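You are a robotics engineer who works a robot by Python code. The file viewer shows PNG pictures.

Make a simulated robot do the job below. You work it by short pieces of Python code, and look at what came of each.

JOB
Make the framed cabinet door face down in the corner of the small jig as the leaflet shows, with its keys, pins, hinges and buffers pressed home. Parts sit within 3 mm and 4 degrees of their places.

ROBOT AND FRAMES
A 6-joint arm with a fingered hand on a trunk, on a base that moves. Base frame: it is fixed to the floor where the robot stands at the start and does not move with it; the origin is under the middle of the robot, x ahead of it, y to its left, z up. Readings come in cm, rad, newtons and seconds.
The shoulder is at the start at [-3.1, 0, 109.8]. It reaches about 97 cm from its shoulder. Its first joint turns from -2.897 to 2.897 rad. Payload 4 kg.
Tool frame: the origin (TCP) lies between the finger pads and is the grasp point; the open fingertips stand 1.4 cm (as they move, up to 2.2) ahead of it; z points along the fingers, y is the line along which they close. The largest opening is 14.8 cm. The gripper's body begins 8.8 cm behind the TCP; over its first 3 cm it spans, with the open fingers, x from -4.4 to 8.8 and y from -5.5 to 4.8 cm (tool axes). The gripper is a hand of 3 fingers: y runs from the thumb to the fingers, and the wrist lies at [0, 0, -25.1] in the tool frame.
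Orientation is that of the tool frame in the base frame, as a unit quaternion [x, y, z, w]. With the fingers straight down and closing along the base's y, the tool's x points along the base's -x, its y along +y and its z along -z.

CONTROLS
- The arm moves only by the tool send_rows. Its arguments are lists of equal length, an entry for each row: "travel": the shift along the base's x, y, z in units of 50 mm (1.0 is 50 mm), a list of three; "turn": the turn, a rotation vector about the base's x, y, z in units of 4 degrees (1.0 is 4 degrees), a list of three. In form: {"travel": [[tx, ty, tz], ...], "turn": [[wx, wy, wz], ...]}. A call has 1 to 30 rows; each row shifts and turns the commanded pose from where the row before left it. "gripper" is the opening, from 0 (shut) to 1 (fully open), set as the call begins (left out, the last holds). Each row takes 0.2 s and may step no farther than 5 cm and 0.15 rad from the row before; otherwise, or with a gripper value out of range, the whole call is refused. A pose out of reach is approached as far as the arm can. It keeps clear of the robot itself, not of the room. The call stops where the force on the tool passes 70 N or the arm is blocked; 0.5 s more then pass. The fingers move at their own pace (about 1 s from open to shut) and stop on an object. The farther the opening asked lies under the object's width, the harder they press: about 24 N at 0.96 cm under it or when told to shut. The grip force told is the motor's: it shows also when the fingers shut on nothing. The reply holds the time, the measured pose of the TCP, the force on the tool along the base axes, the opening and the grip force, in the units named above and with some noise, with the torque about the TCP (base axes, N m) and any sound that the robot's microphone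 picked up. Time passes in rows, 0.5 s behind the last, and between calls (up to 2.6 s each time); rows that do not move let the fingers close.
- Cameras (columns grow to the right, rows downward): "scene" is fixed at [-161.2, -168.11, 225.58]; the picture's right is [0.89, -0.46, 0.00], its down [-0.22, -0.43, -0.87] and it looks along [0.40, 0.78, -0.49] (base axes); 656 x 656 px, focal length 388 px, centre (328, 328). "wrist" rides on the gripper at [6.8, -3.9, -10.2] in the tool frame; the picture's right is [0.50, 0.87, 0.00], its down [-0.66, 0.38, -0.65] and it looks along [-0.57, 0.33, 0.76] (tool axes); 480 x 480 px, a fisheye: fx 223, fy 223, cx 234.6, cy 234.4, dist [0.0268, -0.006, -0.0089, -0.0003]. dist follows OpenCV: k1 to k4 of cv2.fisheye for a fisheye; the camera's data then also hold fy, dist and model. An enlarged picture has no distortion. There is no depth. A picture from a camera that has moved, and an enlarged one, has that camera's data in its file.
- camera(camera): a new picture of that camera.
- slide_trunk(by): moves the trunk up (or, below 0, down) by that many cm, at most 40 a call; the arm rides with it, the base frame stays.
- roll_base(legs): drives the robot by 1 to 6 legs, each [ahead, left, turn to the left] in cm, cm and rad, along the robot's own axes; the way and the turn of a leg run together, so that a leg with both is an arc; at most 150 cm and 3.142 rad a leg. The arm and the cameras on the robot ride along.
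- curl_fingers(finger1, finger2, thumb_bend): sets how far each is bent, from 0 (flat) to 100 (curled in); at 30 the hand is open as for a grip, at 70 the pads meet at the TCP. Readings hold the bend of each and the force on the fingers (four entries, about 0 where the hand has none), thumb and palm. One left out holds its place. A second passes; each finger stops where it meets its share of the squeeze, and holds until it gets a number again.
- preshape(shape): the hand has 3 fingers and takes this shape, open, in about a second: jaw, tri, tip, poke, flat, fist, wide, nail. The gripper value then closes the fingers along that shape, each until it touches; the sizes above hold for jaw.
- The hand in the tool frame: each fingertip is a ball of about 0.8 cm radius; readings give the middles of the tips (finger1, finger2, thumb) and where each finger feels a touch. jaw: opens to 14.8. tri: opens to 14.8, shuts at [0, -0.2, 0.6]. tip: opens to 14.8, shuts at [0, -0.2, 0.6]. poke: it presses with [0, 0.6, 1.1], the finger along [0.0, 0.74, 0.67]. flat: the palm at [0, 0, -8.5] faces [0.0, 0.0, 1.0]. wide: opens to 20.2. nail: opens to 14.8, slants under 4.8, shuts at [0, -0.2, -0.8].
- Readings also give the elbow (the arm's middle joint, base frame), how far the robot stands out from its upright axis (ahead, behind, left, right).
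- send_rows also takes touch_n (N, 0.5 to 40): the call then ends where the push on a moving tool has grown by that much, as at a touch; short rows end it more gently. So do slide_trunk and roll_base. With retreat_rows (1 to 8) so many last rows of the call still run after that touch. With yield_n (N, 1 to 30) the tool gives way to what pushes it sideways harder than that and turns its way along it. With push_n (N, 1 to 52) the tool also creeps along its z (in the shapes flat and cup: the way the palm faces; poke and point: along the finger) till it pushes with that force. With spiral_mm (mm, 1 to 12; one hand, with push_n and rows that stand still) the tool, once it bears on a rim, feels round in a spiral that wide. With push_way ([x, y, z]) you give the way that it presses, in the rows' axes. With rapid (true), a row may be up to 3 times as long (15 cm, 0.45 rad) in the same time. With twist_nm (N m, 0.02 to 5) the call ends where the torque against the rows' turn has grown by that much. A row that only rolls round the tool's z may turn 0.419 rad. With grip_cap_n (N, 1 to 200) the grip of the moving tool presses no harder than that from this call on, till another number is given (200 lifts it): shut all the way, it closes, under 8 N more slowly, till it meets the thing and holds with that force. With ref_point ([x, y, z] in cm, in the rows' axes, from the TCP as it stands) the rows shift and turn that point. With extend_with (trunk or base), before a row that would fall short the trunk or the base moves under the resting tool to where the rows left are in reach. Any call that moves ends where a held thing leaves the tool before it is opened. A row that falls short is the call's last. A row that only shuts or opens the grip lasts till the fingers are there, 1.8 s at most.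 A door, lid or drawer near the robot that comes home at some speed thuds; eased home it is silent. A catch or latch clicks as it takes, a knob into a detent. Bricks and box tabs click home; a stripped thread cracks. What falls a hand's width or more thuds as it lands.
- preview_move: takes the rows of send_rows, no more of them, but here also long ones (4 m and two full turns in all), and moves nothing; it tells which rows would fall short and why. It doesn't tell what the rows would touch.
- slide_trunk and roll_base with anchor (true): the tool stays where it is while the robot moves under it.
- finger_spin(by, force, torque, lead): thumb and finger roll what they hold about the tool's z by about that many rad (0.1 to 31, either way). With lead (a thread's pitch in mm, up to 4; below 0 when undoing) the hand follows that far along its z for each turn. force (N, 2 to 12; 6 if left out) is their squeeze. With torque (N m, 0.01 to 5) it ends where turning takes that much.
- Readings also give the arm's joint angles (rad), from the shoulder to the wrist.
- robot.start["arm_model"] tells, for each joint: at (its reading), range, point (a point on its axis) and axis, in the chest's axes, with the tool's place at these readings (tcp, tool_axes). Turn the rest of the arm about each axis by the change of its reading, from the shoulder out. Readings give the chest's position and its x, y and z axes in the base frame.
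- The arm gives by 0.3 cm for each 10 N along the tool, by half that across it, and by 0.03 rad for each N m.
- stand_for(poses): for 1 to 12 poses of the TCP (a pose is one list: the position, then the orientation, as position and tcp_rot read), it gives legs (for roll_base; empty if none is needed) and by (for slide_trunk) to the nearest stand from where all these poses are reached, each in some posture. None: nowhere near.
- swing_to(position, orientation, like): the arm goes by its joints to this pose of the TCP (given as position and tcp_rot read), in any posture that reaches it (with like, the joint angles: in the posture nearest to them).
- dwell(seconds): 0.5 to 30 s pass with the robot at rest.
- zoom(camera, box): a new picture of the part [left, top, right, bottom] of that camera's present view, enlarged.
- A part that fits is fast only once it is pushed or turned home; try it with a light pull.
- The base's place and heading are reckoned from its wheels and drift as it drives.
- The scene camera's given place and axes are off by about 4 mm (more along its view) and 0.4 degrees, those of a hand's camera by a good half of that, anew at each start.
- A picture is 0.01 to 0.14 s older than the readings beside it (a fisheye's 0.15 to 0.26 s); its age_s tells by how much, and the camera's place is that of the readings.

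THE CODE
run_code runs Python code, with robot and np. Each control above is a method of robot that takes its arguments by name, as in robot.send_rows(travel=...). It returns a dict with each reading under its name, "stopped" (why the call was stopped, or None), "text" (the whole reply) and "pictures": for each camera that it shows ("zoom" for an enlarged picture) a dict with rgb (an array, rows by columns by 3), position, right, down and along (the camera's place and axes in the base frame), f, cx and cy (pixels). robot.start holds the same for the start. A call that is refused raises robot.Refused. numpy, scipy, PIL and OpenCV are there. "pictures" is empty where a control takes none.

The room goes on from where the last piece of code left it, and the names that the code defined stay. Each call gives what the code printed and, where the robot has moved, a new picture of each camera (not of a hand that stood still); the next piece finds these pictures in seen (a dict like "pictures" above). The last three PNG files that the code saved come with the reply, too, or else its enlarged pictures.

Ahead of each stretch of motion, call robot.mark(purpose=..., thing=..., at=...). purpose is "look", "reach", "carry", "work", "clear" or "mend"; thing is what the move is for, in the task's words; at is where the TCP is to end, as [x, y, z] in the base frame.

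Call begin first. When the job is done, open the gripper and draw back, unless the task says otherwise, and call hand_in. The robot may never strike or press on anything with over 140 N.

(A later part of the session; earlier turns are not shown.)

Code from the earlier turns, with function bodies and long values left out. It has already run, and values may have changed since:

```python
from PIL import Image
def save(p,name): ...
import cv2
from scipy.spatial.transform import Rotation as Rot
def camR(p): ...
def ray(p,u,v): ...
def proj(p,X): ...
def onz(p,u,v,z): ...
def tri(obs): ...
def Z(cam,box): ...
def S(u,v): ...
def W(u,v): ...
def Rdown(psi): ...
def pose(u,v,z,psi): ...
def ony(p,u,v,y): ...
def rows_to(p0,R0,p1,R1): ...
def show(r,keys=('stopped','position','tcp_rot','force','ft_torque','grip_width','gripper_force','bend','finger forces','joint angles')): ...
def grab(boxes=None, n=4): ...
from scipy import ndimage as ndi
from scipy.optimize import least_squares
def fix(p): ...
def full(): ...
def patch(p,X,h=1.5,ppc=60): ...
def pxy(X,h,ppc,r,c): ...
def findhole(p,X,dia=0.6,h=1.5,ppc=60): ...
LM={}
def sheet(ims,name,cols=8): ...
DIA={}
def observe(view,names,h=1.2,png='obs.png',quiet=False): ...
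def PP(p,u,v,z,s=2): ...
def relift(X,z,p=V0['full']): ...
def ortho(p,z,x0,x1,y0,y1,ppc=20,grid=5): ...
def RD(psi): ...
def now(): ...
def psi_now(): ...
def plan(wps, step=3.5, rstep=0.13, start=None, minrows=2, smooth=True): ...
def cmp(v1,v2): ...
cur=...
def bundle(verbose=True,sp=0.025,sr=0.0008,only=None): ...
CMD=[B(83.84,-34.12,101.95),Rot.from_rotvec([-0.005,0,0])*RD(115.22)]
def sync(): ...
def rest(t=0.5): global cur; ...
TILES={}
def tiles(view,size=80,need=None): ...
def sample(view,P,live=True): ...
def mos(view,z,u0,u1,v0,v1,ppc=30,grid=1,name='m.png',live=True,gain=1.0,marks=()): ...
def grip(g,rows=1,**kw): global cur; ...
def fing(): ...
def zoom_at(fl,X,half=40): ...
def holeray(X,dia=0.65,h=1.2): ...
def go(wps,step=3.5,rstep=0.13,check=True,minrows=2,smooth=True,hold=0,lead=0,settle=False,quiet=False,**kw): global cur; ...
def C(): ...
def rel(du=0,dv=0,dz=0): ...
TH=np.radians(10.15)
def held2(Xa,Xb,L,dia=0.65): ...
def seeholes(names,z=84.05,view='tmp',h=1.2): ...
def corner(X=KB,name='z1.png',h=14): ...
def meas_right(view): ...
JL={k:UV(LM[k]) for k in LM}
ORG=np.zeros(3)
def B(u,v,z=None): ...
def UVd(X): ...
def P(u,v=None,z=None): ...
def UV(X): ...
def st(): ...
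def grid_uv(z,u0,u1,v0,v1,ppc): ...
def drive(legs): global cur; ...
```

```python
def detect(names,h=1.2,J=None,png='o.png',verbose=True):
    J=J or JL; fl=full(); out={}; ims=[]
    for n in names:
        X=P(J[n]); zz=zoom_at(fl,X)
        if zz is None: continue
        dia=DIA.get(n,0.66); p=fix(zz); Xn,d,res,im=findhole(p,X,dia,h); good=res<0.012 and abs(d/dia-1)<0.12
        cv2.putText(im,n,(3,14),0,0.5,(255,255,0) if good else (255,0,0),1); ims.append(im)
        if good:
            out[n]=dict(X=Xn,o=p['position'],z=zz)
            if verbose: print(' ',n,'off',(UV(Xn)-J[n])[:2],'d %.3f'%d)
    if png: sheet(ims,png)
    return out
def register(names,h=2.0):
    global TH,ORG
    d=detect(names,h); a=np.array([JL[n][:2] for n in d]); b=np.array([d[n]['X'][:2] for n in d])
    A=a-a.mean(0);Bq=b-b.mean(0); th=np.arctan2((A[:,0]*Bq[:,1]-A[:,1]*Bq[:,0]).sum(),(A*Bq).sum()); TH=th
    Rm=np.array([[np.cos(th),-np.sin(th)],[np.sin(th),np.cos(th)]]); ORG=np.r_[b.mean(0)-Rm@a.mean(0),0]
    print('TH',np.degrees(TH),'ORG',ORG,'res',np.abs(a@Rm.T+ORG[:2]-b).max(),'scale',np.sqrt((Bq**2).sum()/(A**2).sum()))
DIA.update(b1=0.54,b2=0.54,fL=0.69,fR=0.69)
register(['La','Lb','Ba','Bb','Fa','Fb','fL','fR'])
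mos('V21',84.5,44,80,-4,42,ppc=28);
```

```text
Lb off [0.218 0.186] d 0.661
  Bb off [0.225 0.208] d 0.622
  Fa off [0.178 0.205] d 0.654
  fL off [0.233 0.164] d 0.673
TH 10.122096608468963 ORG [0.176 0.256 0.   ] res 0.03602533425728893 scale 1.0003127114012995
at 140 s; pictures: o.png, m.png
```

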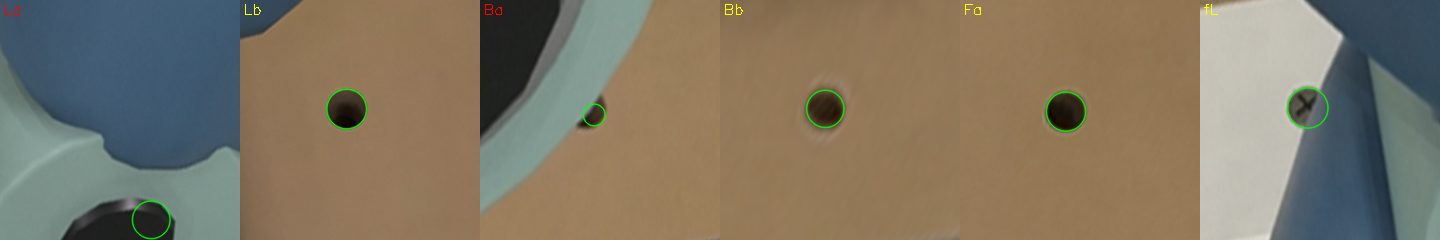

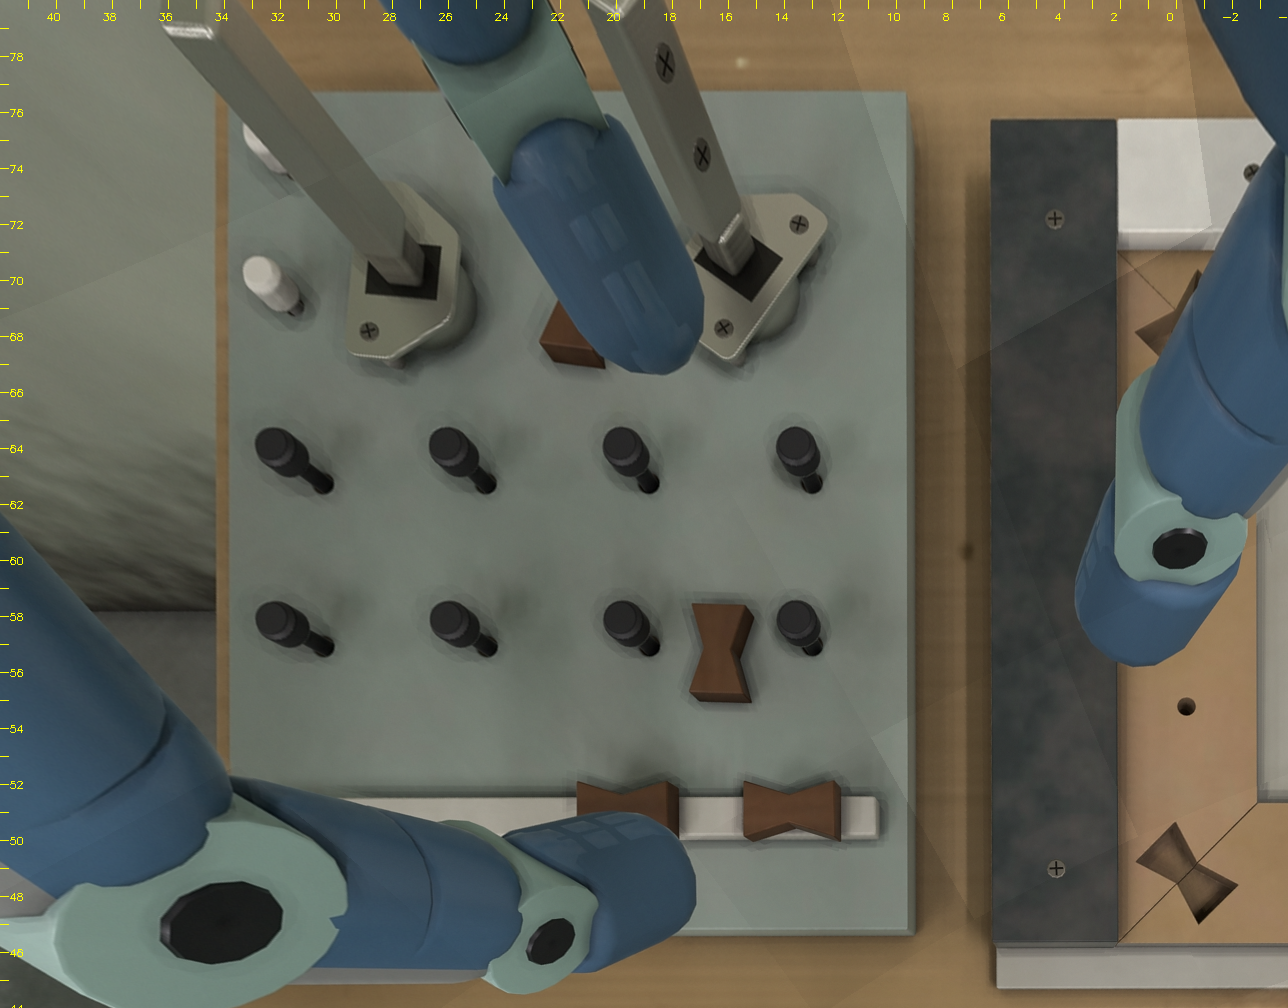

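```python
fl=full(); p0,R0=now(); f2=fix(fl)
camT=dict(f2); camT['position']=R0.inv().apply(f2['position']-p0); M=R0.inv().as_matrix()@camR(f2); camT['right'],camT['down'],camT['along']=M.T; camT.pop('raw')
print(camT['position'],M.T)
def onx(u,v,x):
    o,d=ray(camT,u,v); return o+d*(x-o[0])/d[0]
for w,k,dj in((14.8,(87,217),(98,168)),(12.25,(74,217),(110,173)),(8.6,(85,217),(141,186)),(1.62,(140,224),(199,208))):
    for x in (0.8,1.0):
        a,b=onx(*k,x),onx(*dj,x); t=np.array([x,-(w/2+0.8),0.6]); print(w,x,a,b,'len',np.linalg.norm(a-b).round(2),np.linalg.norm(b-t).round(2),'slant',np.degrees(np.arctan2(t[1]-b[1],t[2]-b[2])).round(1),np.degrees(np.arctan2(b[1]-a[1],b[2]-a[2])).round(1))
zz=zoom_at(fl,P(54,15.5,85)); Image.fromarray(fix(zz)['rgb']).resize((960,960),Image.LANCZOS).save('z1.png')
zz=zoom_at(fl,P(70,20,86)); Image.fromarray(fix(zz)['rgb']).resize((960,960),Image.LANCZOS).save('z2.png')
```

```text
[  6.825  -4.145 -10.244] [[ 0.497  0.868 -0.   ]
 [-0.654  0.374 -0.657]
 [-0.57   0.327  0.754]]
14.8 0.8 [ 0.8   -6.682 -4.758] [ 0.8   -7.836 -1.762] len 3.21 2.39 slant -8.8 -21.1
14.8 1.0 [ 1.    -6.598 -4.94 ] [ 1.    -7.714 -2.044] len 3.1 2.69 slant -10.4 -21.1
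12.25 0.8 [ 0.8   -7.097 -5.01 ] [ 0.8   -7.184 -1.752] len 3.26 2.37 slant 6.3 -1.5
12.25 1.0 [ 1.    -6.999 -5.184] [ 1.    -7.083 -2.034] len 3.15 2.64 slant 3.4 -1.5
8.6 0.8 [ 0.8   -6.746 -4.797] [ 0.8   -5.575 -1.726] len 3.29 2.37 slant 11.5 20.9
8.6 1.0 [ 1.    -6.66  -4.978] [ 1.    -5.527 -2.009] len 3.18 2.64 slant 9.3 20.9
1.62 0.8 [ 0.8   -4.795 -4.02 ] [ 0.8   -2.655 -1.475] len 3.33 2.32 slant 26.7 40.1
1.62 1.0 [ 1.    -4.774 -4.227] [ 1.    -2.704 -1.766] len 3.21 2.61 slant 24.8 40.1
at 140 s; pictures: z1.png, z2.png
```

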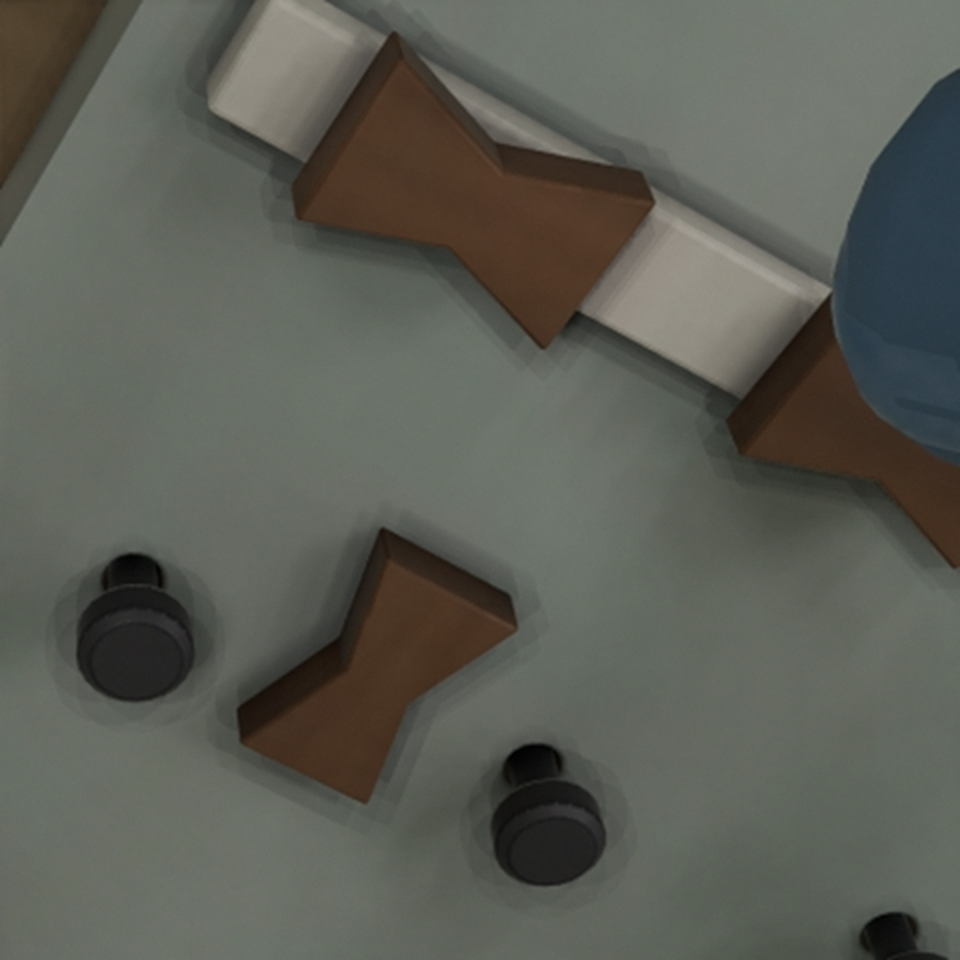

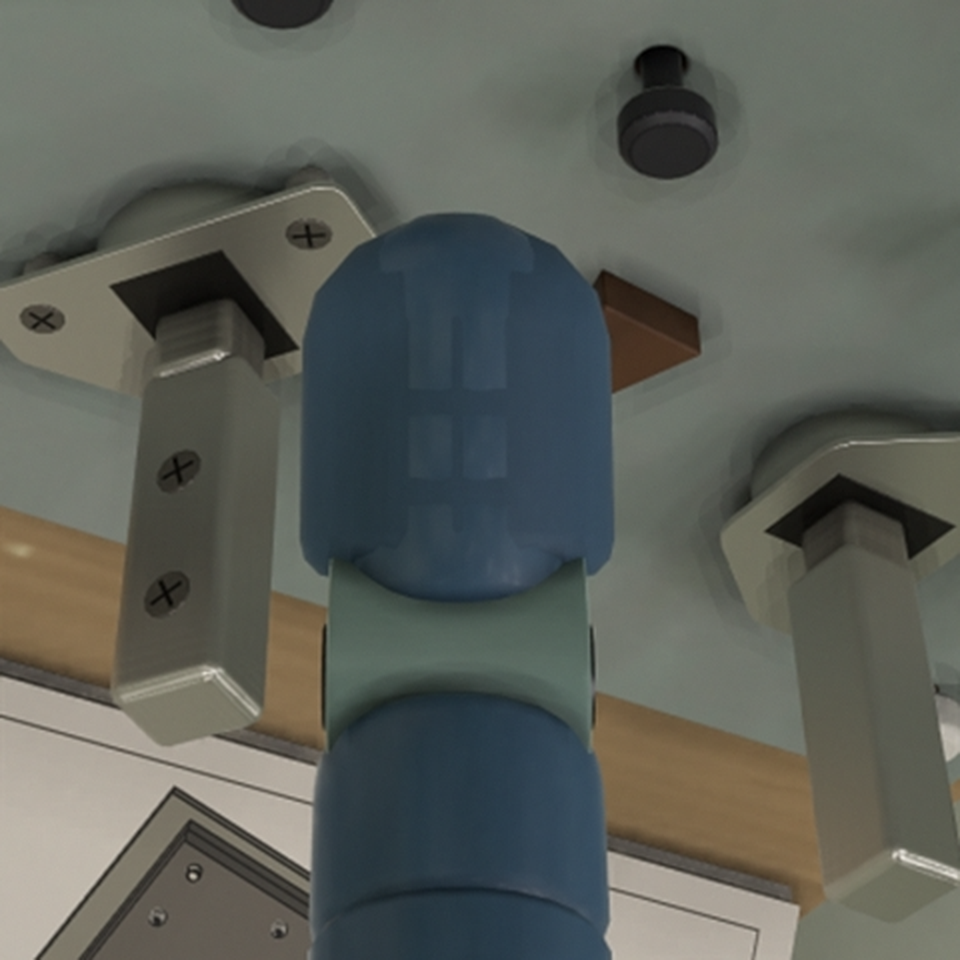

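```python
robot.mark(purpose='reach',thing='key',at=P(51,13.4,86).tolist())
cur=robot.preshape(shape='nail'); fing()
go([(P(50.5,11,96),RD(90)),(P(50.8,12.6,92),RD(90))],gripper=0.2,step=1.6,settle=True); fing(); print(cur['text'])
a=Z('wrist',[160,150,320,310]); Image.fromarray(a['rgb']).resize((960,960),Image.LANCZOS).save('z1.png')
u,v=proj(seen['scene'],now()[0]); a=Z('scene',[u-15,v-20,u+15,v+10]); save(a,'z2.png')
```

```text
ff [0.0, 0.1, 0.0, 0.0, 0.0, 0.0] tips [[7.01, 4.17, 0.6], [-7.17, 4.12, 0.57], [0.0, -8.15, 0.64]] bend [30.0, 30.0, 32.0] touch None
t 143.6 uvz [50.763 12.853 92.29 ] psi 89.98 tz [-0.002  0.    -1.   ] F [-0.056  0.254 -0.18 ] T [-0.01   0.002  0.01 ] w 3.02 g 0.1 stop: None []
 ff [0.0, 0.0, 0.1, 0.1, 0.1, 0.0] tips [[1.86, 1.15, -0.84], [-2.03, 1.14, -0.76], [-0.01, -2.3, -0.82]] bend [67.0, 67.0, 55.0] touch None
time_s: 143.6
position: [47.89, 21.83, 92.29]
tcp_rot: [-0.088, 0.996, 0.0, -0.001]
force: [1.1, 0.8, -0.5]
mean force: [-0.1, 0.24, -0.18]
ft_torque: [-0.01, 0.0, 0.01]
grip_width: 3.02
gripper_force: 0.1
shape: nail
bend: [67.0, 67.0, 55.0]
finger forces: [0.0, 0.0, 0.1, 0.1, 0.1, 0.0]
fingertips: [[1.86, 1.15, -0.84], [-2.03, 1.14, -0.76], [-0.01, -2.3, -0.82]]
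joint angles: [-0.401, 0.199, 0.0, 2.206, -0.108, 0.597, -1.079]
elbow: [29.97, 8.22, 143.85]
trunk travel left (down, up): [-25.0, 6.7]
robot x, y, heading: [18.11, 1.22, 0.184]
stands out: [39.7, 29.3, 35.6, 26.0]
chest position: [12.34, 0.33, 110.43]
chest axes: [[0.9716, 0.1794, -0.1542], [-0.1816, 0.9834, 0.0], [0.1516, 0.028, 0.988]]
at 144 s; pictures: scene, wrist, z1.png, z2.png
```

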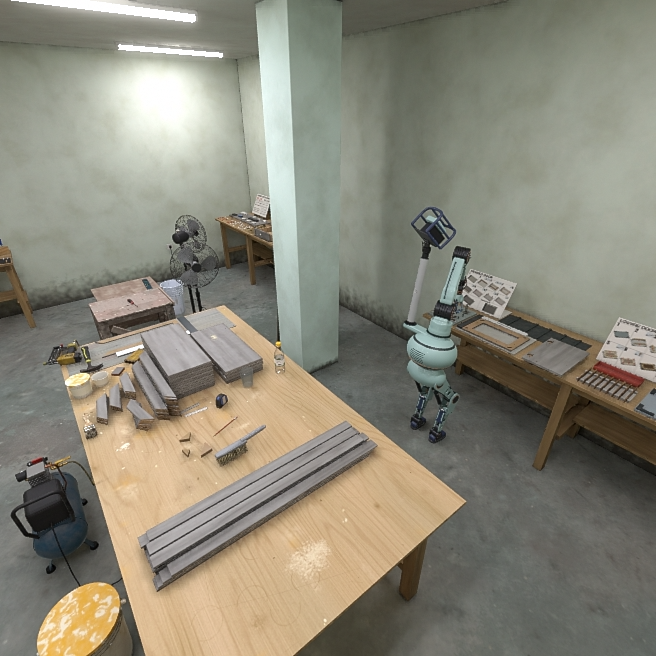

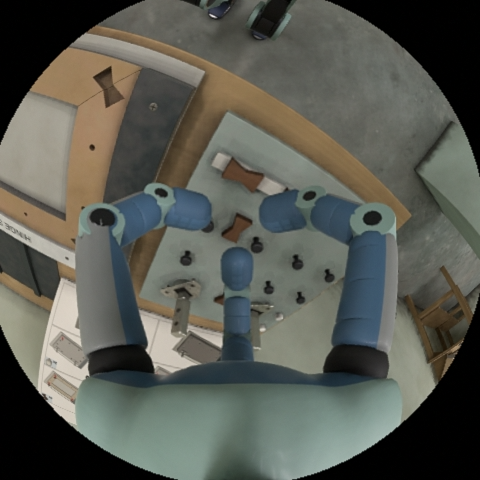

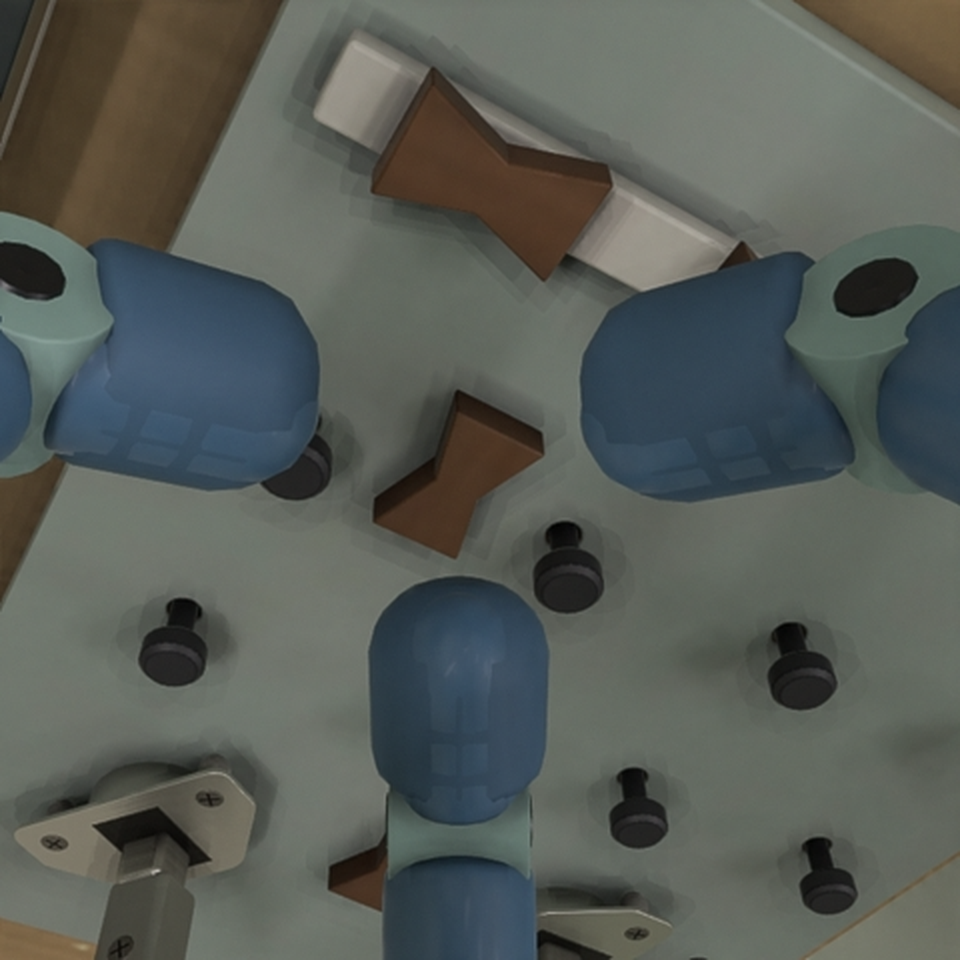

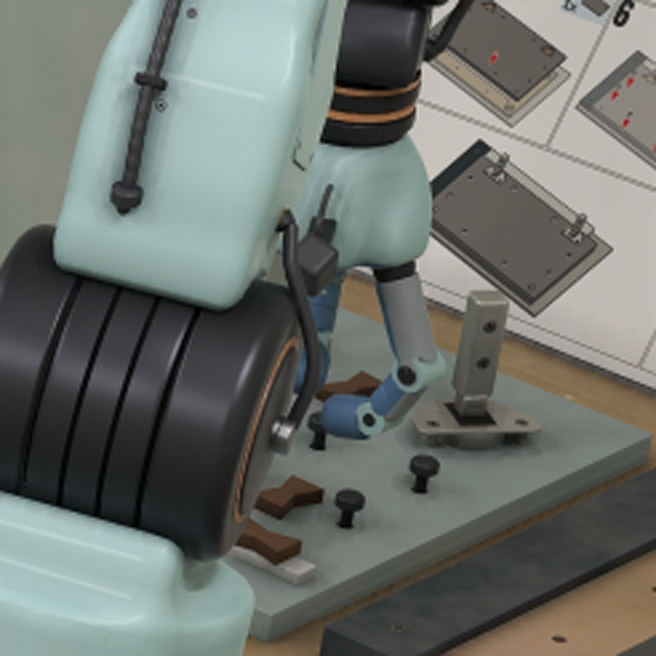

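```python
d=detect(['La','Lb','Ba','Fa','fL'])
a=mos('V21',85.0,48.5,60,9.5,22.5,ppc=60,name=None,live=False,gain=1.4); b=mos('V22',85.0,48.5,60,9.5,22.5,ppc=60,name=None,gain=1.4)
Image.fromarray(np.hstack([a,b])).save('m.png')
for v in ('V21','V22'): print(UV(fix(TILES[v]['full'])['position']))
mos('V22',84.5,60,78,9,35,ppc=45,name='m2.png',gain=1.4);
```

```text
Lb off [-0.173 -0.178] d 0.661
  Ba off [-0.139 -0.195] d 0.656
  Fa off [-0.231 -0.169] d 0.662
  fL off [-0.119 -0.22 ] d 0.674
[ 42.895   4.219 109.254]
[ 43.654   8.623 102.504]
at 144 s; pictures: o.png, m.png, m2.png
```

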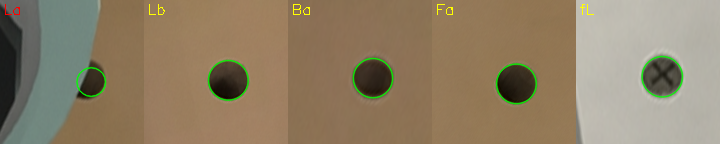

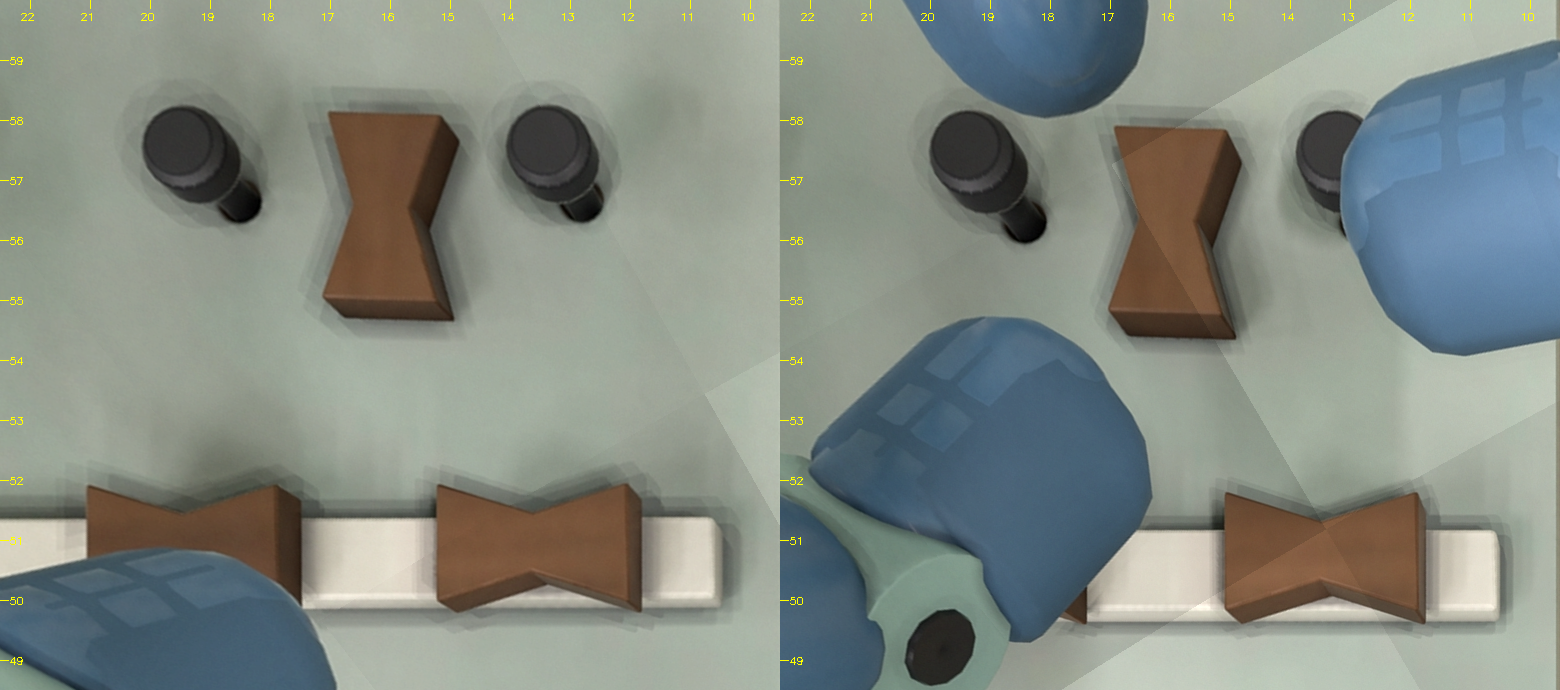

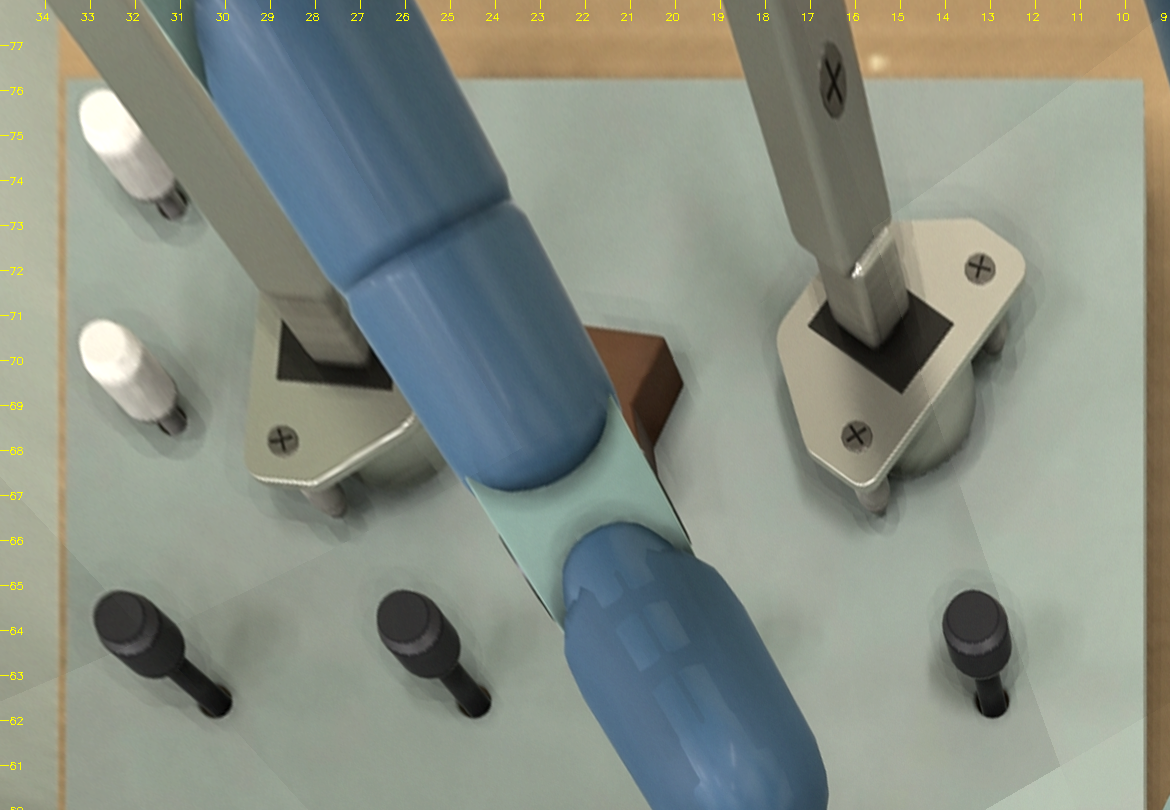

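```python
KL,KW,KN,KT=1.58,0.96,0.50,0.8
def keypoly(L=KL,Wd=KW,N=KN): return np.array([[L,Wd],[0,N],[-L,Wd],[-L,-Wd],[0,-N],[L,-Wd]])
def place(poly,u,v,a):
    a=np.radians(a); return poly@np.array([[np.cos(a),np.sin(a)],[-np.sin(a),np.cos(a)]])+[u,v]
def PN(q,z): 
    q=np.asarray(q,float); return ORG+np.stack([q[...,0]*np.cos(TH)-q[...,1]*np.sin(TH),q[...,0]*np.sin(TH)+q[...,1]*np.cos(TH),np.broadcast_to(z,q.shape[:-1])],-1)
def zoom_fit(X,rad,fl=None):
    fl=fl or full(); f=fix(fl); dist=np.linalg.norm(X-f['position']); half=max(40,223*rad/dist*1.1); u,v=proj(f,X)
    u=np.clip(u,half,480-half); v=np.clip(v,half,480-half); return fix(Z('wrist',[u-half,v-half,u+half,v+half]))
def isblue(c): return (c[...,2]>c[...,0]+8)&(c[...,2]>c[...,1]+2)
def fitpoly(p,poly,u,v,a,z,t=0.0,free_z=False,wins=(0.35,0.2,0.1,0.06),name='k.png',sign=None,feat=None,h=2.6,ppc=120,quiet=False):
    # edges of a flat outline at height z; t>0: edges whose side face is seen are taken at their foot (z-t)
    img=p['rgb'].astype(np.float32); cam=UV(p['position']); x=np.array([u,v,a,z],float)
    F=cv2.GaussianBlur(img,(0,0),0.8); F=feat(F) if feat else F
    if F.ndim==2: F=F[...,None]
    for win in wins:
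        Q=place(poly,*x[:3]); S=[];N=[];Zs=[];loc=[]
        area=np.sum(Q[:,0]*np.roll(Q[:,1],-1)-Q[:,1]*np.roll(Q[:,0],-1))
        for i in range(len(Q)):
            A,Bq=Q[i],Q[(i+1)%len(Q)]; d=Bq-A; L=np.linalg.norm(d); n=np.array([d[1],-d[0]])/L*np.sign(area)
            for s in np.linspace(0.1,0.9,max(3,int(L/0.08))):
                q=A+d*s; S.append(q);N.append(n); Zs.append(-t if (cam[:2]-q)@n>0 else 0); loc.append(poly[i]+(poly[(i+1)%len(Q)]-poly[i])*s)
        S,N,Zs,loc=map(np.array,(S,N,Zs,loc)); o=np.arange(-win-0.04,win+0.041,0.01)
        X=PN(S[:,None]+o[None,:,None]*N[:,None],(x[3]+Zs)[:,None]); uv=proj(p,X).astype(np.float32)
        prof=np.stack([cv2.remap(F[...,k],uv[...,0],uv[...,1],cv2.INTER_LINEAR) for k in range(F.shape[2])],-1)
        col=cv2.remap(img,uv[...,0],uv[...,1],cv2.INTER_LINEAR)
        g=ndi.gaussian_filter1d(prof,1.2,axis=1,order=1); g=np.linalg.norm(g,axis=2) if sign is None else sign*g[...,0]
        g[:,:4]=0;g[:,-4:]=0; k=np.argmax(g,1); i=np.arange(len(k)); mag=g[i,k]
        den=g[i,k-1]-2*mag+g[i,np.minimum(k+1,len(o)-1)]; e=o[k]+0.01*np.clip(0.5*(g[i,k-1]-g[i,np.minimum(k+1,len(o)-1)])/np.minimum(den,-1e-6),-1,1)
        bl=np.array([isblue(col[j,max(0,k[j]-6):k[j]+7]).any() for j in i]); ok=(~bl)&(mag>0.3*np.percentile(mag[~bl],70))&(uv>1).all((1,2))&(uv<478).all((1,2))
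        E=S+e[:,None]*N; zE=x[3]+Zs
        def res(y):
            zz=(y[3] if free_z else x[3])+Zs; Ez=cam[:2]+(E-cam[:2])*((cam[2]-zz)/(cam[2]-zE))[:,None]
            return ((Ez-place(loc,*y[:3]))*N).sum(1)[ok]
        s=least_squares(lambda y:np.r_[res(y),(y[3]-z)*0.01],x,loss='cauchy',f_scale=max(0.012,win/8)); xo=x.copy(); x=s.x if free_z else np.r_[s.x[:3],z]; r=res(x)
    if name:
        G=grid_uv(x[3],x[0]-h,x[0]+h,x[1]-h,x[1]+h,ppc); q=proj(p,G).astype(np.float32); im=cv2.remap(p['rgb'],q[...,0],q[...,1],cv2.INTER_CUBIC); im=np.clip(im*1.4,0,255).astype(np.uint8)
        tp=lambda q:np.stack([(x[1]+h-q[:,1])*ppc-.5,(x[0]+h-q[:,0])*ppc-.5],1)
        cv2.polylines(im,[np.round(tp(place(poly,*x[:3]))*16).astype(np.int32)],True,(0,255,0),1,cv2.LINE_AA,4)
        Ez=cam[:2]+(E-cam[:2])*((cam[2]-x[3])/(cam[2]-zE))[:,None]
        for q in tp(Ez[ok]): cv2.circle(im,(int(round(q[0])),int(round(q[1]))),1,(255,255,0),-1)
        Image.fromarray(im).save(name)
    if not quiet: print('fit',x,'n',ok.sum(),'inl',(np.abs(r)<0.025).sum(),'med %.3f'%np.median(np.abs(r)))
    return x
brown=lambda F:(F[...,0]-F[...,1])/(F.sum(-1)+30)*300
go([(P(51.2,13.4,88.2),RD(0))],gripper=0.245,settle=True); fing()
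pz=zoom_fit(P(50.8,13.4,85.1),3.0)
kA=fitpoly(pz,keypoly(),50.8,13.4,90,85.17,t=KT,free_z=True,feat=brown,sign=-1)
```

```text
t 147.2 uvz [50.97  13.557 88.32 ] psi 0.18 tz [ 0.  0. -1.] F [0.243 0.282 0.1  ] T [0.013 0.018 0.   ] w 3.49 g 0.1 stop: None []
 ff [0.1, 0.0, 0.0, 0.0, 0.1, 0.0] tips [[2.3, 1.36, -0.77], [-2.17, 1.31, -0.85], [0.03, -2.58, -0.83]] bend [65.0, 65.0, 53.0] touch None
fit [50.76  13.531 90.311 84.991] n 126 inl 105 med 0.006
at 147 s; pictures: scene, wrist, k.png
```

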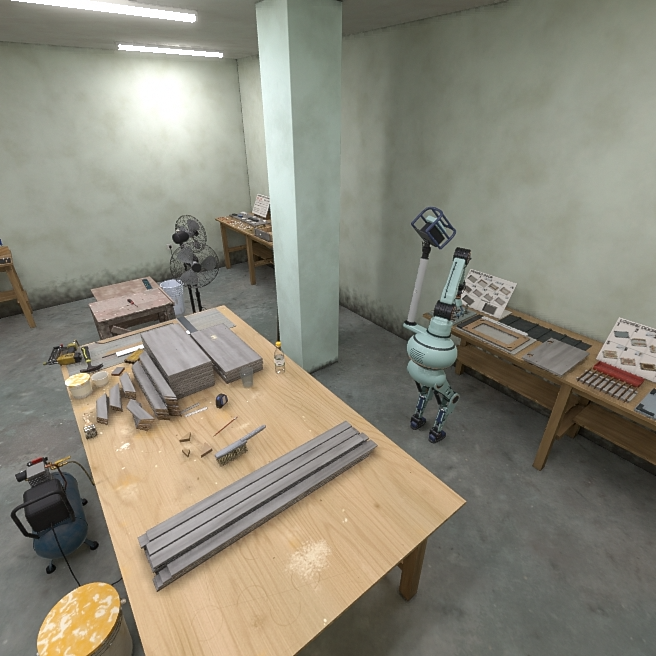

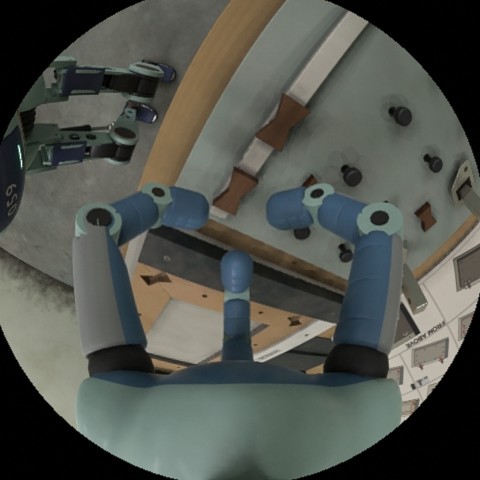

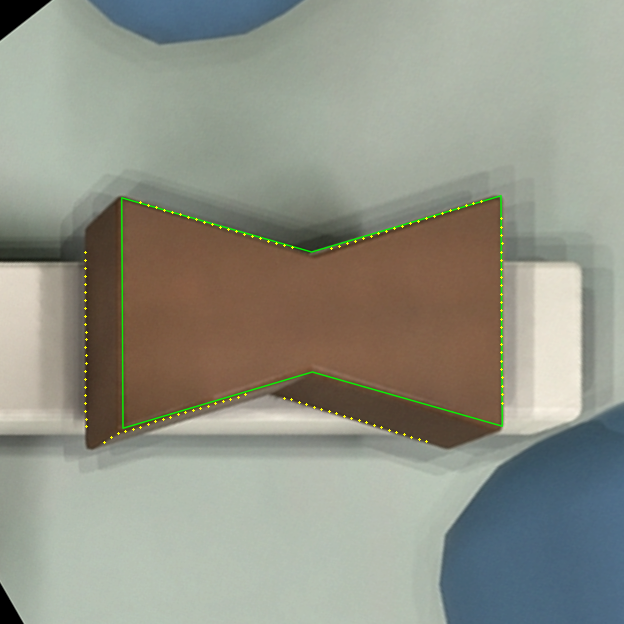

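```python
e=UV(now()[0])-C(); print(e)
go([(P(kA[0]+0.55-e[0],kA[1]-e[1],85.6),RD(0.1))],step=1.2,quiet=True)
go([(P(kA[0]+0.55-e[0],kA[1]-e[1],84.25-e[2]),RD(0.1))],step=0.4,touch_n=2.5); fing()
grip(0.0,rows=6,grip_cap_n=5); fing()
def closeup(name='z1.png',box=(180,165,300,285)):
    a=Z('wrist',list(box)); Image.fromarray(np.clip(a['rgb']*1.25,0,255).astype(np.uint8)).resize((800,800),Image.LANCZOS).save(name)
closeup()
```

```text
[-0.23   0.157  0.12 ]
t 150.0 uvz [51.37  13.577 84.38 ] psi 0.18 tz [ 0.  0. -1.] F [ 0.081 -0.116 -0.4  ] T [-0.014  0.033 -0.03 ] w 3.49 g 0.0 stop: None []
 ff [0.0, 0.1, 0.0, 0.0, 0.1, 0.0] tips [[2.3, 1.36, -0.77], [-2.17, 1.31, -0.85], [0.03, -2.58, -0.83]] bend [65.0, 65.0, 53.0] touch None
t 151.8 uvz [51.57  13.562 84.39 ] psi 0.18 tz [ 0.002  0.001 -1.   ] F [ 0.222 -0.009  0.63 ] T [0.033 0.014 0.05 ] w 2.03 g 3.7 stop: None []
 ff [2.2, 1.1, 0.1, 0.0, 3.2, 0.1] tips [[1.34, 0.89, -1.06], [-1.19, 0.82, -1.03], [0.03, -1.92, -0.82]] bend [72.0, 72.0, 57.0]
 ff [2.2, 1.1, 0.1, 0.0, 3.2, 0.1] tips [[1.34, 0.89, -1.06], [-1.19, 0.82, -1.03], [0.03, -1.92, -0.82]] bend [72.0, 72.0, 57.0] touch [[1.48, 0.28, -0.71], [-1.43, 0.23, -0.67], [0.11, -1.32, -0.61]]
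at 152 s; pictures: scene, wrist, z1.png
```

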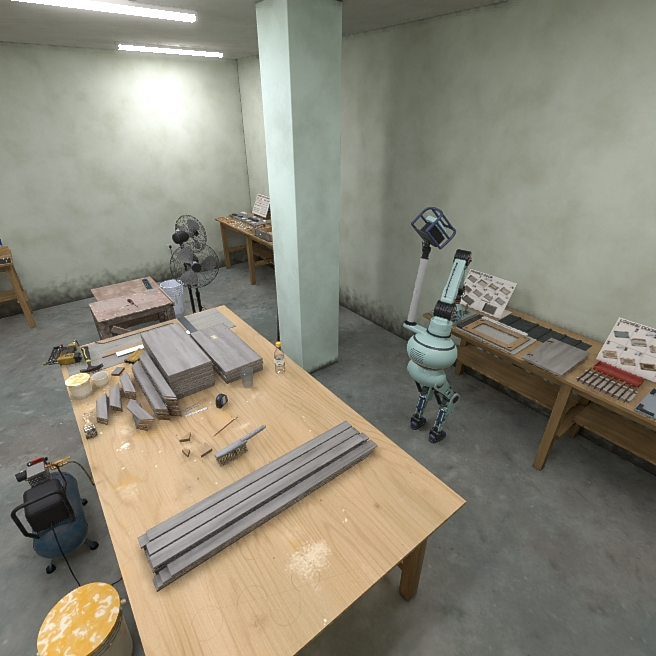

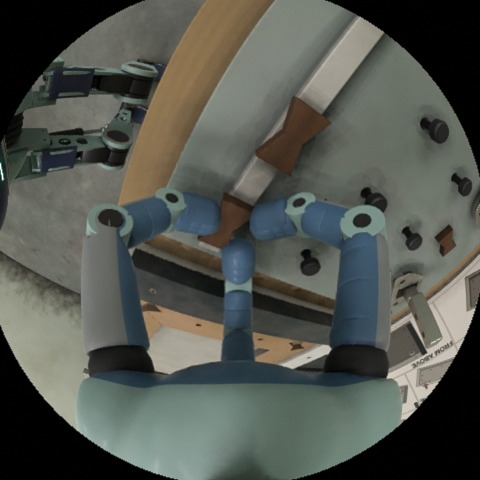

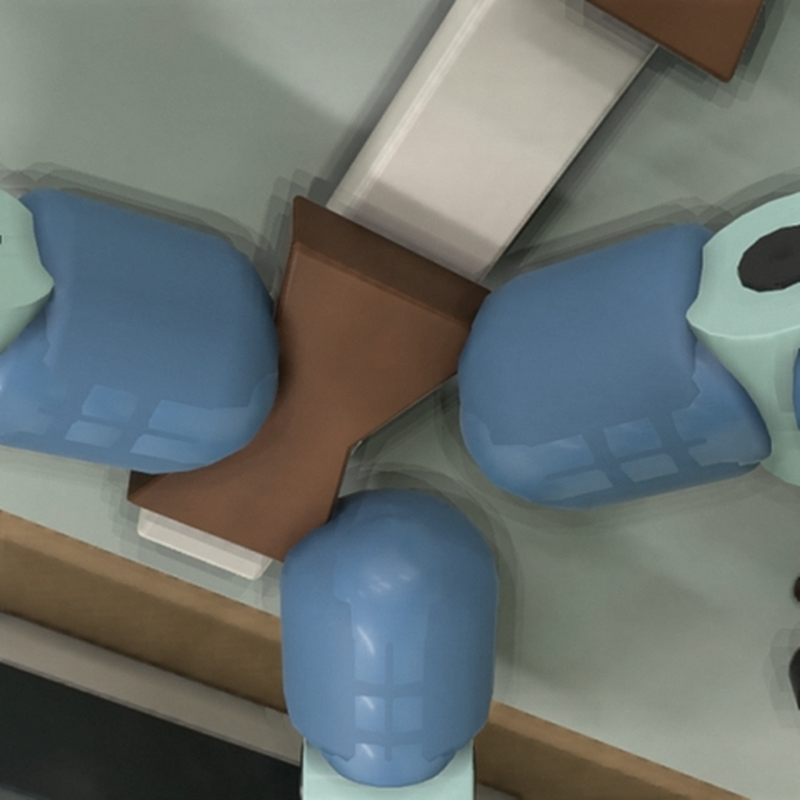

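```python
robot.mark(purpose='carry',thing='key',at=P(69,-0.4,84.2).tolist())
go([rel(0,0,2.4)],step=0.8,settle=True); fing(); closeup()
```

```text
t 153.6 uvz [51.324 13.494 86.73 ] psi 0.18 tz [ 0.  0. -1.] F [-0.475 -0.271  0.05 ] T [ 0.014 -0.033  0.   ] w 1.88 g 3.5 stop: None []
 ff [2.0, 1.4, 0.0, 0.0, 3.4, 0.1] tips [[1.17, 0.86, -0.92], [-1.19, 0.82, -1.03], [0.0, -1.75, -0.81]] bend [72.0, 72.0, 58.0] touch [[1.12, 0.31, -0.29], [-1.07, 0.17, -0.3], [0.24, -1.26, -0.06]]
at 154 s; pictures: scene, wrist, z1.png
```

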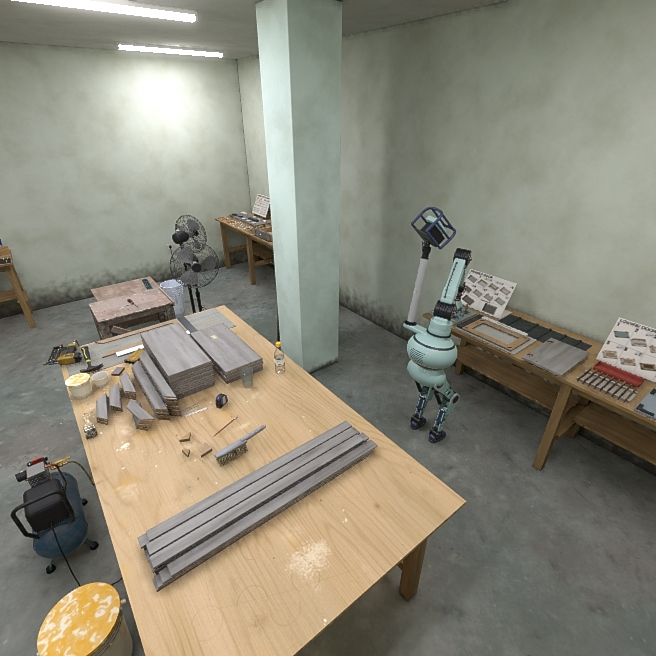

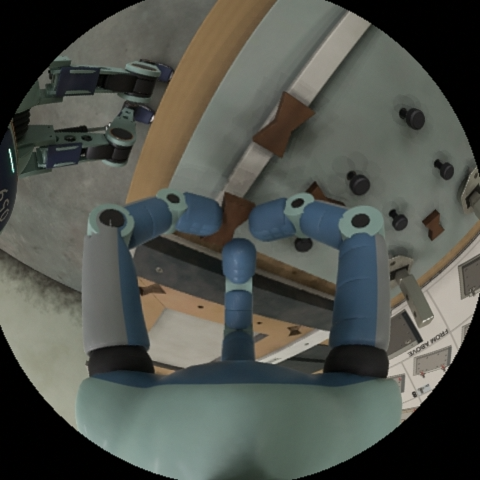

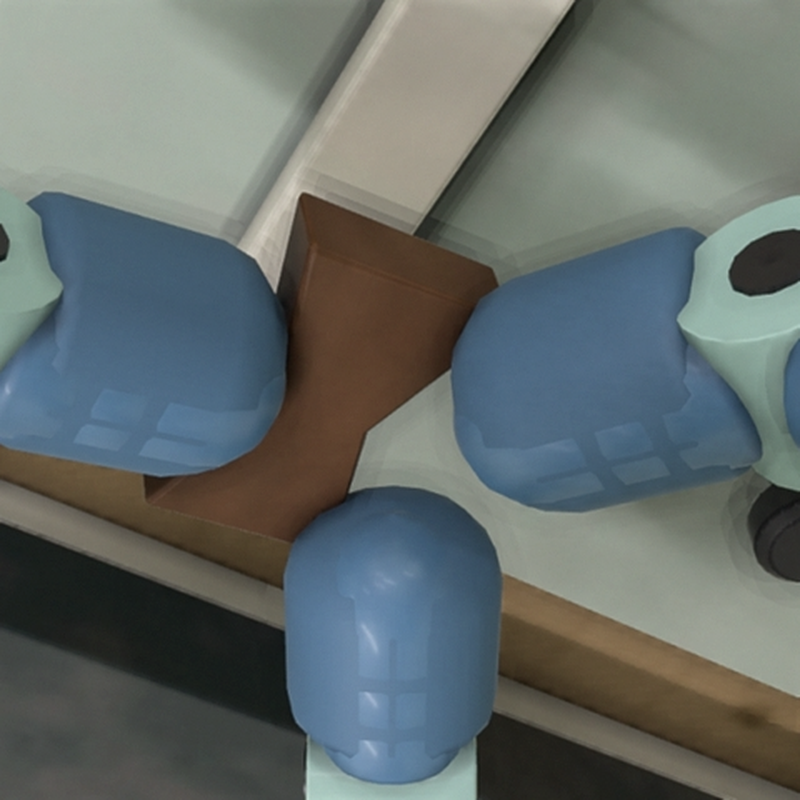

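```python
def toolcam(p):
    # same picture, with the camera's place given in the tool frame (rigid mount)
    p=fix(p); q=dict(p); q.pop('raw'); q['position']=np.array(camT['position']); 
    Rfull=camR(fix(CURFULL[0])); Rrel=Rfull.T@camR(p); M=camR(camT)@Rrel
    q['right'],q['down'],q['along']=M.T; return q
CURFULL=[None]
def handpic(box=(185,170,285,270)):
    z=Z('wrist',list(box)); CURFULL[0]=Z('wrist',[194.6,194.4,274.6,274.4]); return toolcam(z),z
def prism_edges(poly,t):
    n=len(poly); top=np.c_[poly,np.zeros(n)]; bot=np.c_[poly,np.full(n,t)]
    area=np.sum(poly[:,0]*np.roll(poly[:,1],-1)-poly[:,1]*np.roll(poly[:,0],-1)); E=[]; ns=[]
    for i in range(n):
        d=poly[(i+1)%n]-poly[i]; ns.append(np.r_[np.array([d[1],-d[0]])/np.linalg.norm(d)*np.sign(area),0])
    for i in range(n):
        E.append((top[i],top[(i+1)%n],np.array([0,0,-1.]),ns[i])); E.append((bot[i],bot[(i+1)%n],np.array([0,0,1.]),ns[i])); E.append((top[i],bot[i],ns[i-1],ns[i]))
    return E
from matplotlib.path import Path as MPath
```

```text
Traceback (most recent call last):
  File "code63", line 18, in <module>
    from matplotlib.path import Path as MPath
ModuleNotFoundError: No module named 'matplotlib'
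at 154 s; pictures: none, as the robot has not moved
```

```python
f=full(); z1=Z('wrist',[185,170,285,270]); z2=Z('wrist',[20,100,120,200])
for p in (f,z1,z2): print(p['position'],p['right'],p['along'],p['f'],p['cx'],p['cy'])
print(cur['position'],cur['tcp_rot'])
```

```text
[43.23 28.62 96.89] [0.762 0.647 0.001] [ 0.423 -0.498 -0.757] 223.0 234.6 234.4
[43.23 28.62 96.89] [0.762 0.647 0.001] [ 0.423 -0.498 -0.757] 1026.7 237.8 310.5
[43.23 28.62 96.89] [0.762 0.647 0.001] [ 0.423 -0.498 -0.757] 243.0 521.0 521.0
[48.33, 22.56, 86.73] [0.641, 0.768, 0.0, 0.0]
at 154 s; pictures: 962_zoom.png, 963_zoom.png
```

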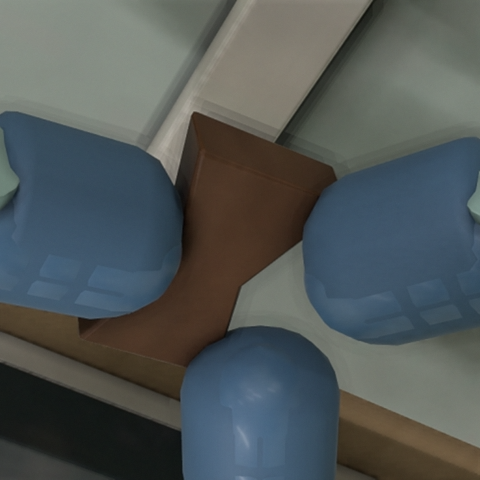

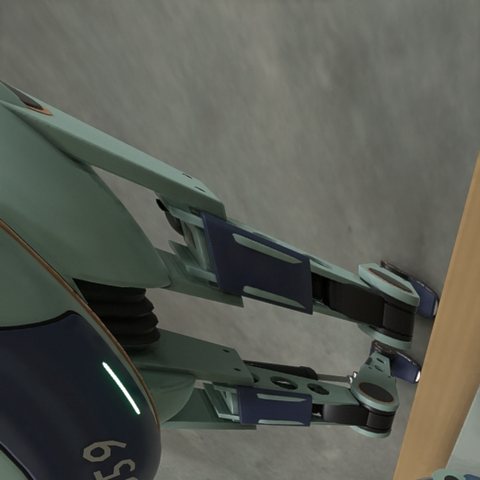

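```python
def toolcam(p):
    q={k:p[k] for k in ('rgb','f','cx','cy')}
    for k in ('position','right','down','along'): q[k]=camT[k]
    return q
def inkey(X,L=None):
    return (np.abs(X[...,0])<KL-0.01)&(np.abs(X[...,1])<KN+(KW-KN)*np.abs(X[...,0])/KL-0.01)&(X[...,2]>0.01)&(X[...,2]<KT-0.01)
def fitkey6(q,x0,wins=(22,12,6,4,3),name='k.png',prior=None,quiet=False):
    # key frame: origin at the middle of the top face, x along its length, z down; x=[pos, rotvec] in the tool frame
    img=cv2.GaussianBlur(q['rgb'].astype(np.float32),(0,0),0.9); L=np.log(img+12)*60; x=np.array(x0,float); E=prism_edges(keypoly(KL,KW,KN),KT)
    for win in wins:
        R=Rot.from_rotvec(x[3:]); c=R.inv().apply(q['position']-x[:3]); S=[];D=[];sil=[]
        for A,Bq,n1,n2 in E:
            f1,f2=(c-A)@n1>0,(c-A)@n2>0
            if not(f1 or f2): continue
            for s in np.linspace(0.08,0.92,max(3,int(np.linalg.norm(Bq-A)/0.06))):
                X=A+(Bq-A)*s; d=(c-X)/np.linalg.norm(c-X)
                if inkey(X+np.outer(np.arange(0.04,2,0.05),d)).any(): continue
                S.append(X);D.append((Bq-A)/np.linalg.norm(Bq-A)); sil.append(f1!=f2)
        S,D,sil=map(np.array,(S,D,sil)); pr=lambda y,X:proj(q,Rot.from_rotvec(y[3:]).apply(X)+y[:3])
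        uv=pr(x,S); t=pr(x,S+D*0.01)-uv; t/=np.linalg.norm(t,axis=1,keepdims=True); N=np.c_[t[:,1],-t[:,0]]
        o=np.arange(-win-2,win+2.1,0.5); U=(uv[:,None]+o[None,:,None]*N[:,None]).astype(np.float32)
        prof=cv2.remap(L,U[...,0],U[...,1],cv2.INTER_LINEAR); col=cv2.remap(img,U[...,0],U[...,1],cv2.INTER_LINEAR)
        g=np.linalg.norm(ndi.gaussian_filter1d(prof,1.5,axis=1,order=1),axis=2)
        br=(col[...,0]>col[...,1]*1.22)&(col[...,0]<150); nb=ndi.maximum_filter1d(br.astype(np.uint8),11,axis=1)>0; allb=ndi.minimum_filter1d(br.astype(np.uint8),11,axis=1)>0
        bl=ndi.maximum_filter1d(isblue(col).astype(np.uint8),13,axis=1)>0
        g=g*nb*(~bl)*np.where(sil[:,None],1,allb); g[:,:4]=0; g[:,-4:]=0
        k=np.argmax(g,1); mag=g[np.arange(len(k)),k]; ok=mag>np.where(sil,1.0,0.35); tgt=uv+o[k][:,None]*N; w=np.where(sil,1,0.7)
        pri=np.array(prior if prior is not None else [1,1,0.5,0.3,0.3,0.3])
        s=least_squares(lambda y:np.r_[(((pr(y,S)-tgt)*N).sum(1)*w)[ok],(y-x0)/pri],x,loss='cauchy',f_scale=max(0.8,win/6)); x=s.x
    r=((pr(x,S)-tgt)*N).sum(1)[ok]
    if name:
        im=cv2.resize(np.clip(q['rgb']*1.4,0,255).astype(np.uint8),None,fx=2,fy=2,interpolation=cv2.INTER_CUBIC)
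        for a in pr(x,S): cv2.circle(im,(int(round(a[0]*2+.5)),int(round(a[1]*2+.5))),1,(0,255,0),-1)
        for a in tgt[ok]: cv2.circle(im,(int(round(a[0]*2+.5)),int(round(a[1]*2+.5))),1,(255,0,0),-1)
        Image.fromarray(im).save(name)
    if not quiet: print('key in hand',x[:3],'rot deg',np.degrees(x[3:]),'n',ok.sum(),'inl',(np.abs(r)<1.2).sum())
    return x
def pnpkey(q,pairs,x0):
    X=np.array([a for a,b in pairs],float);U=np.array([b for a,b in pairs],float)
    s=least_squares(lambda y:(proj(q,Rot.from_rotvec(y[3:]).apply(X)+y[:3])-U).ravel(),x0); print(s.x[:3],np.degrees(s.x[3:]),np.abs(s.fun).max()); return s.x
q=toolcam(z1)
x=pnpkey(q,[((KL,-KW,0),(203,152)),((KL,-KW,KT),(193,112)),((KL,KW,KT),(334,167)),((0,KN,0),(241,286)),((-KL,-KW,0),(82,338))],[0,-0.5,-0.6,0,0,0])
kh=fitkey6(q,x,wins=(8,5,3))
```

```text
[-0.192 -0.541 -0.559] [8.725 0.238 0.269] 2.2784238589551933
key in hand [-0.186 -0.568 -0.57 ] rot deg [10.285  0.61   0.522] n 165 inl 131
at 154 s; pictures: k.png
```

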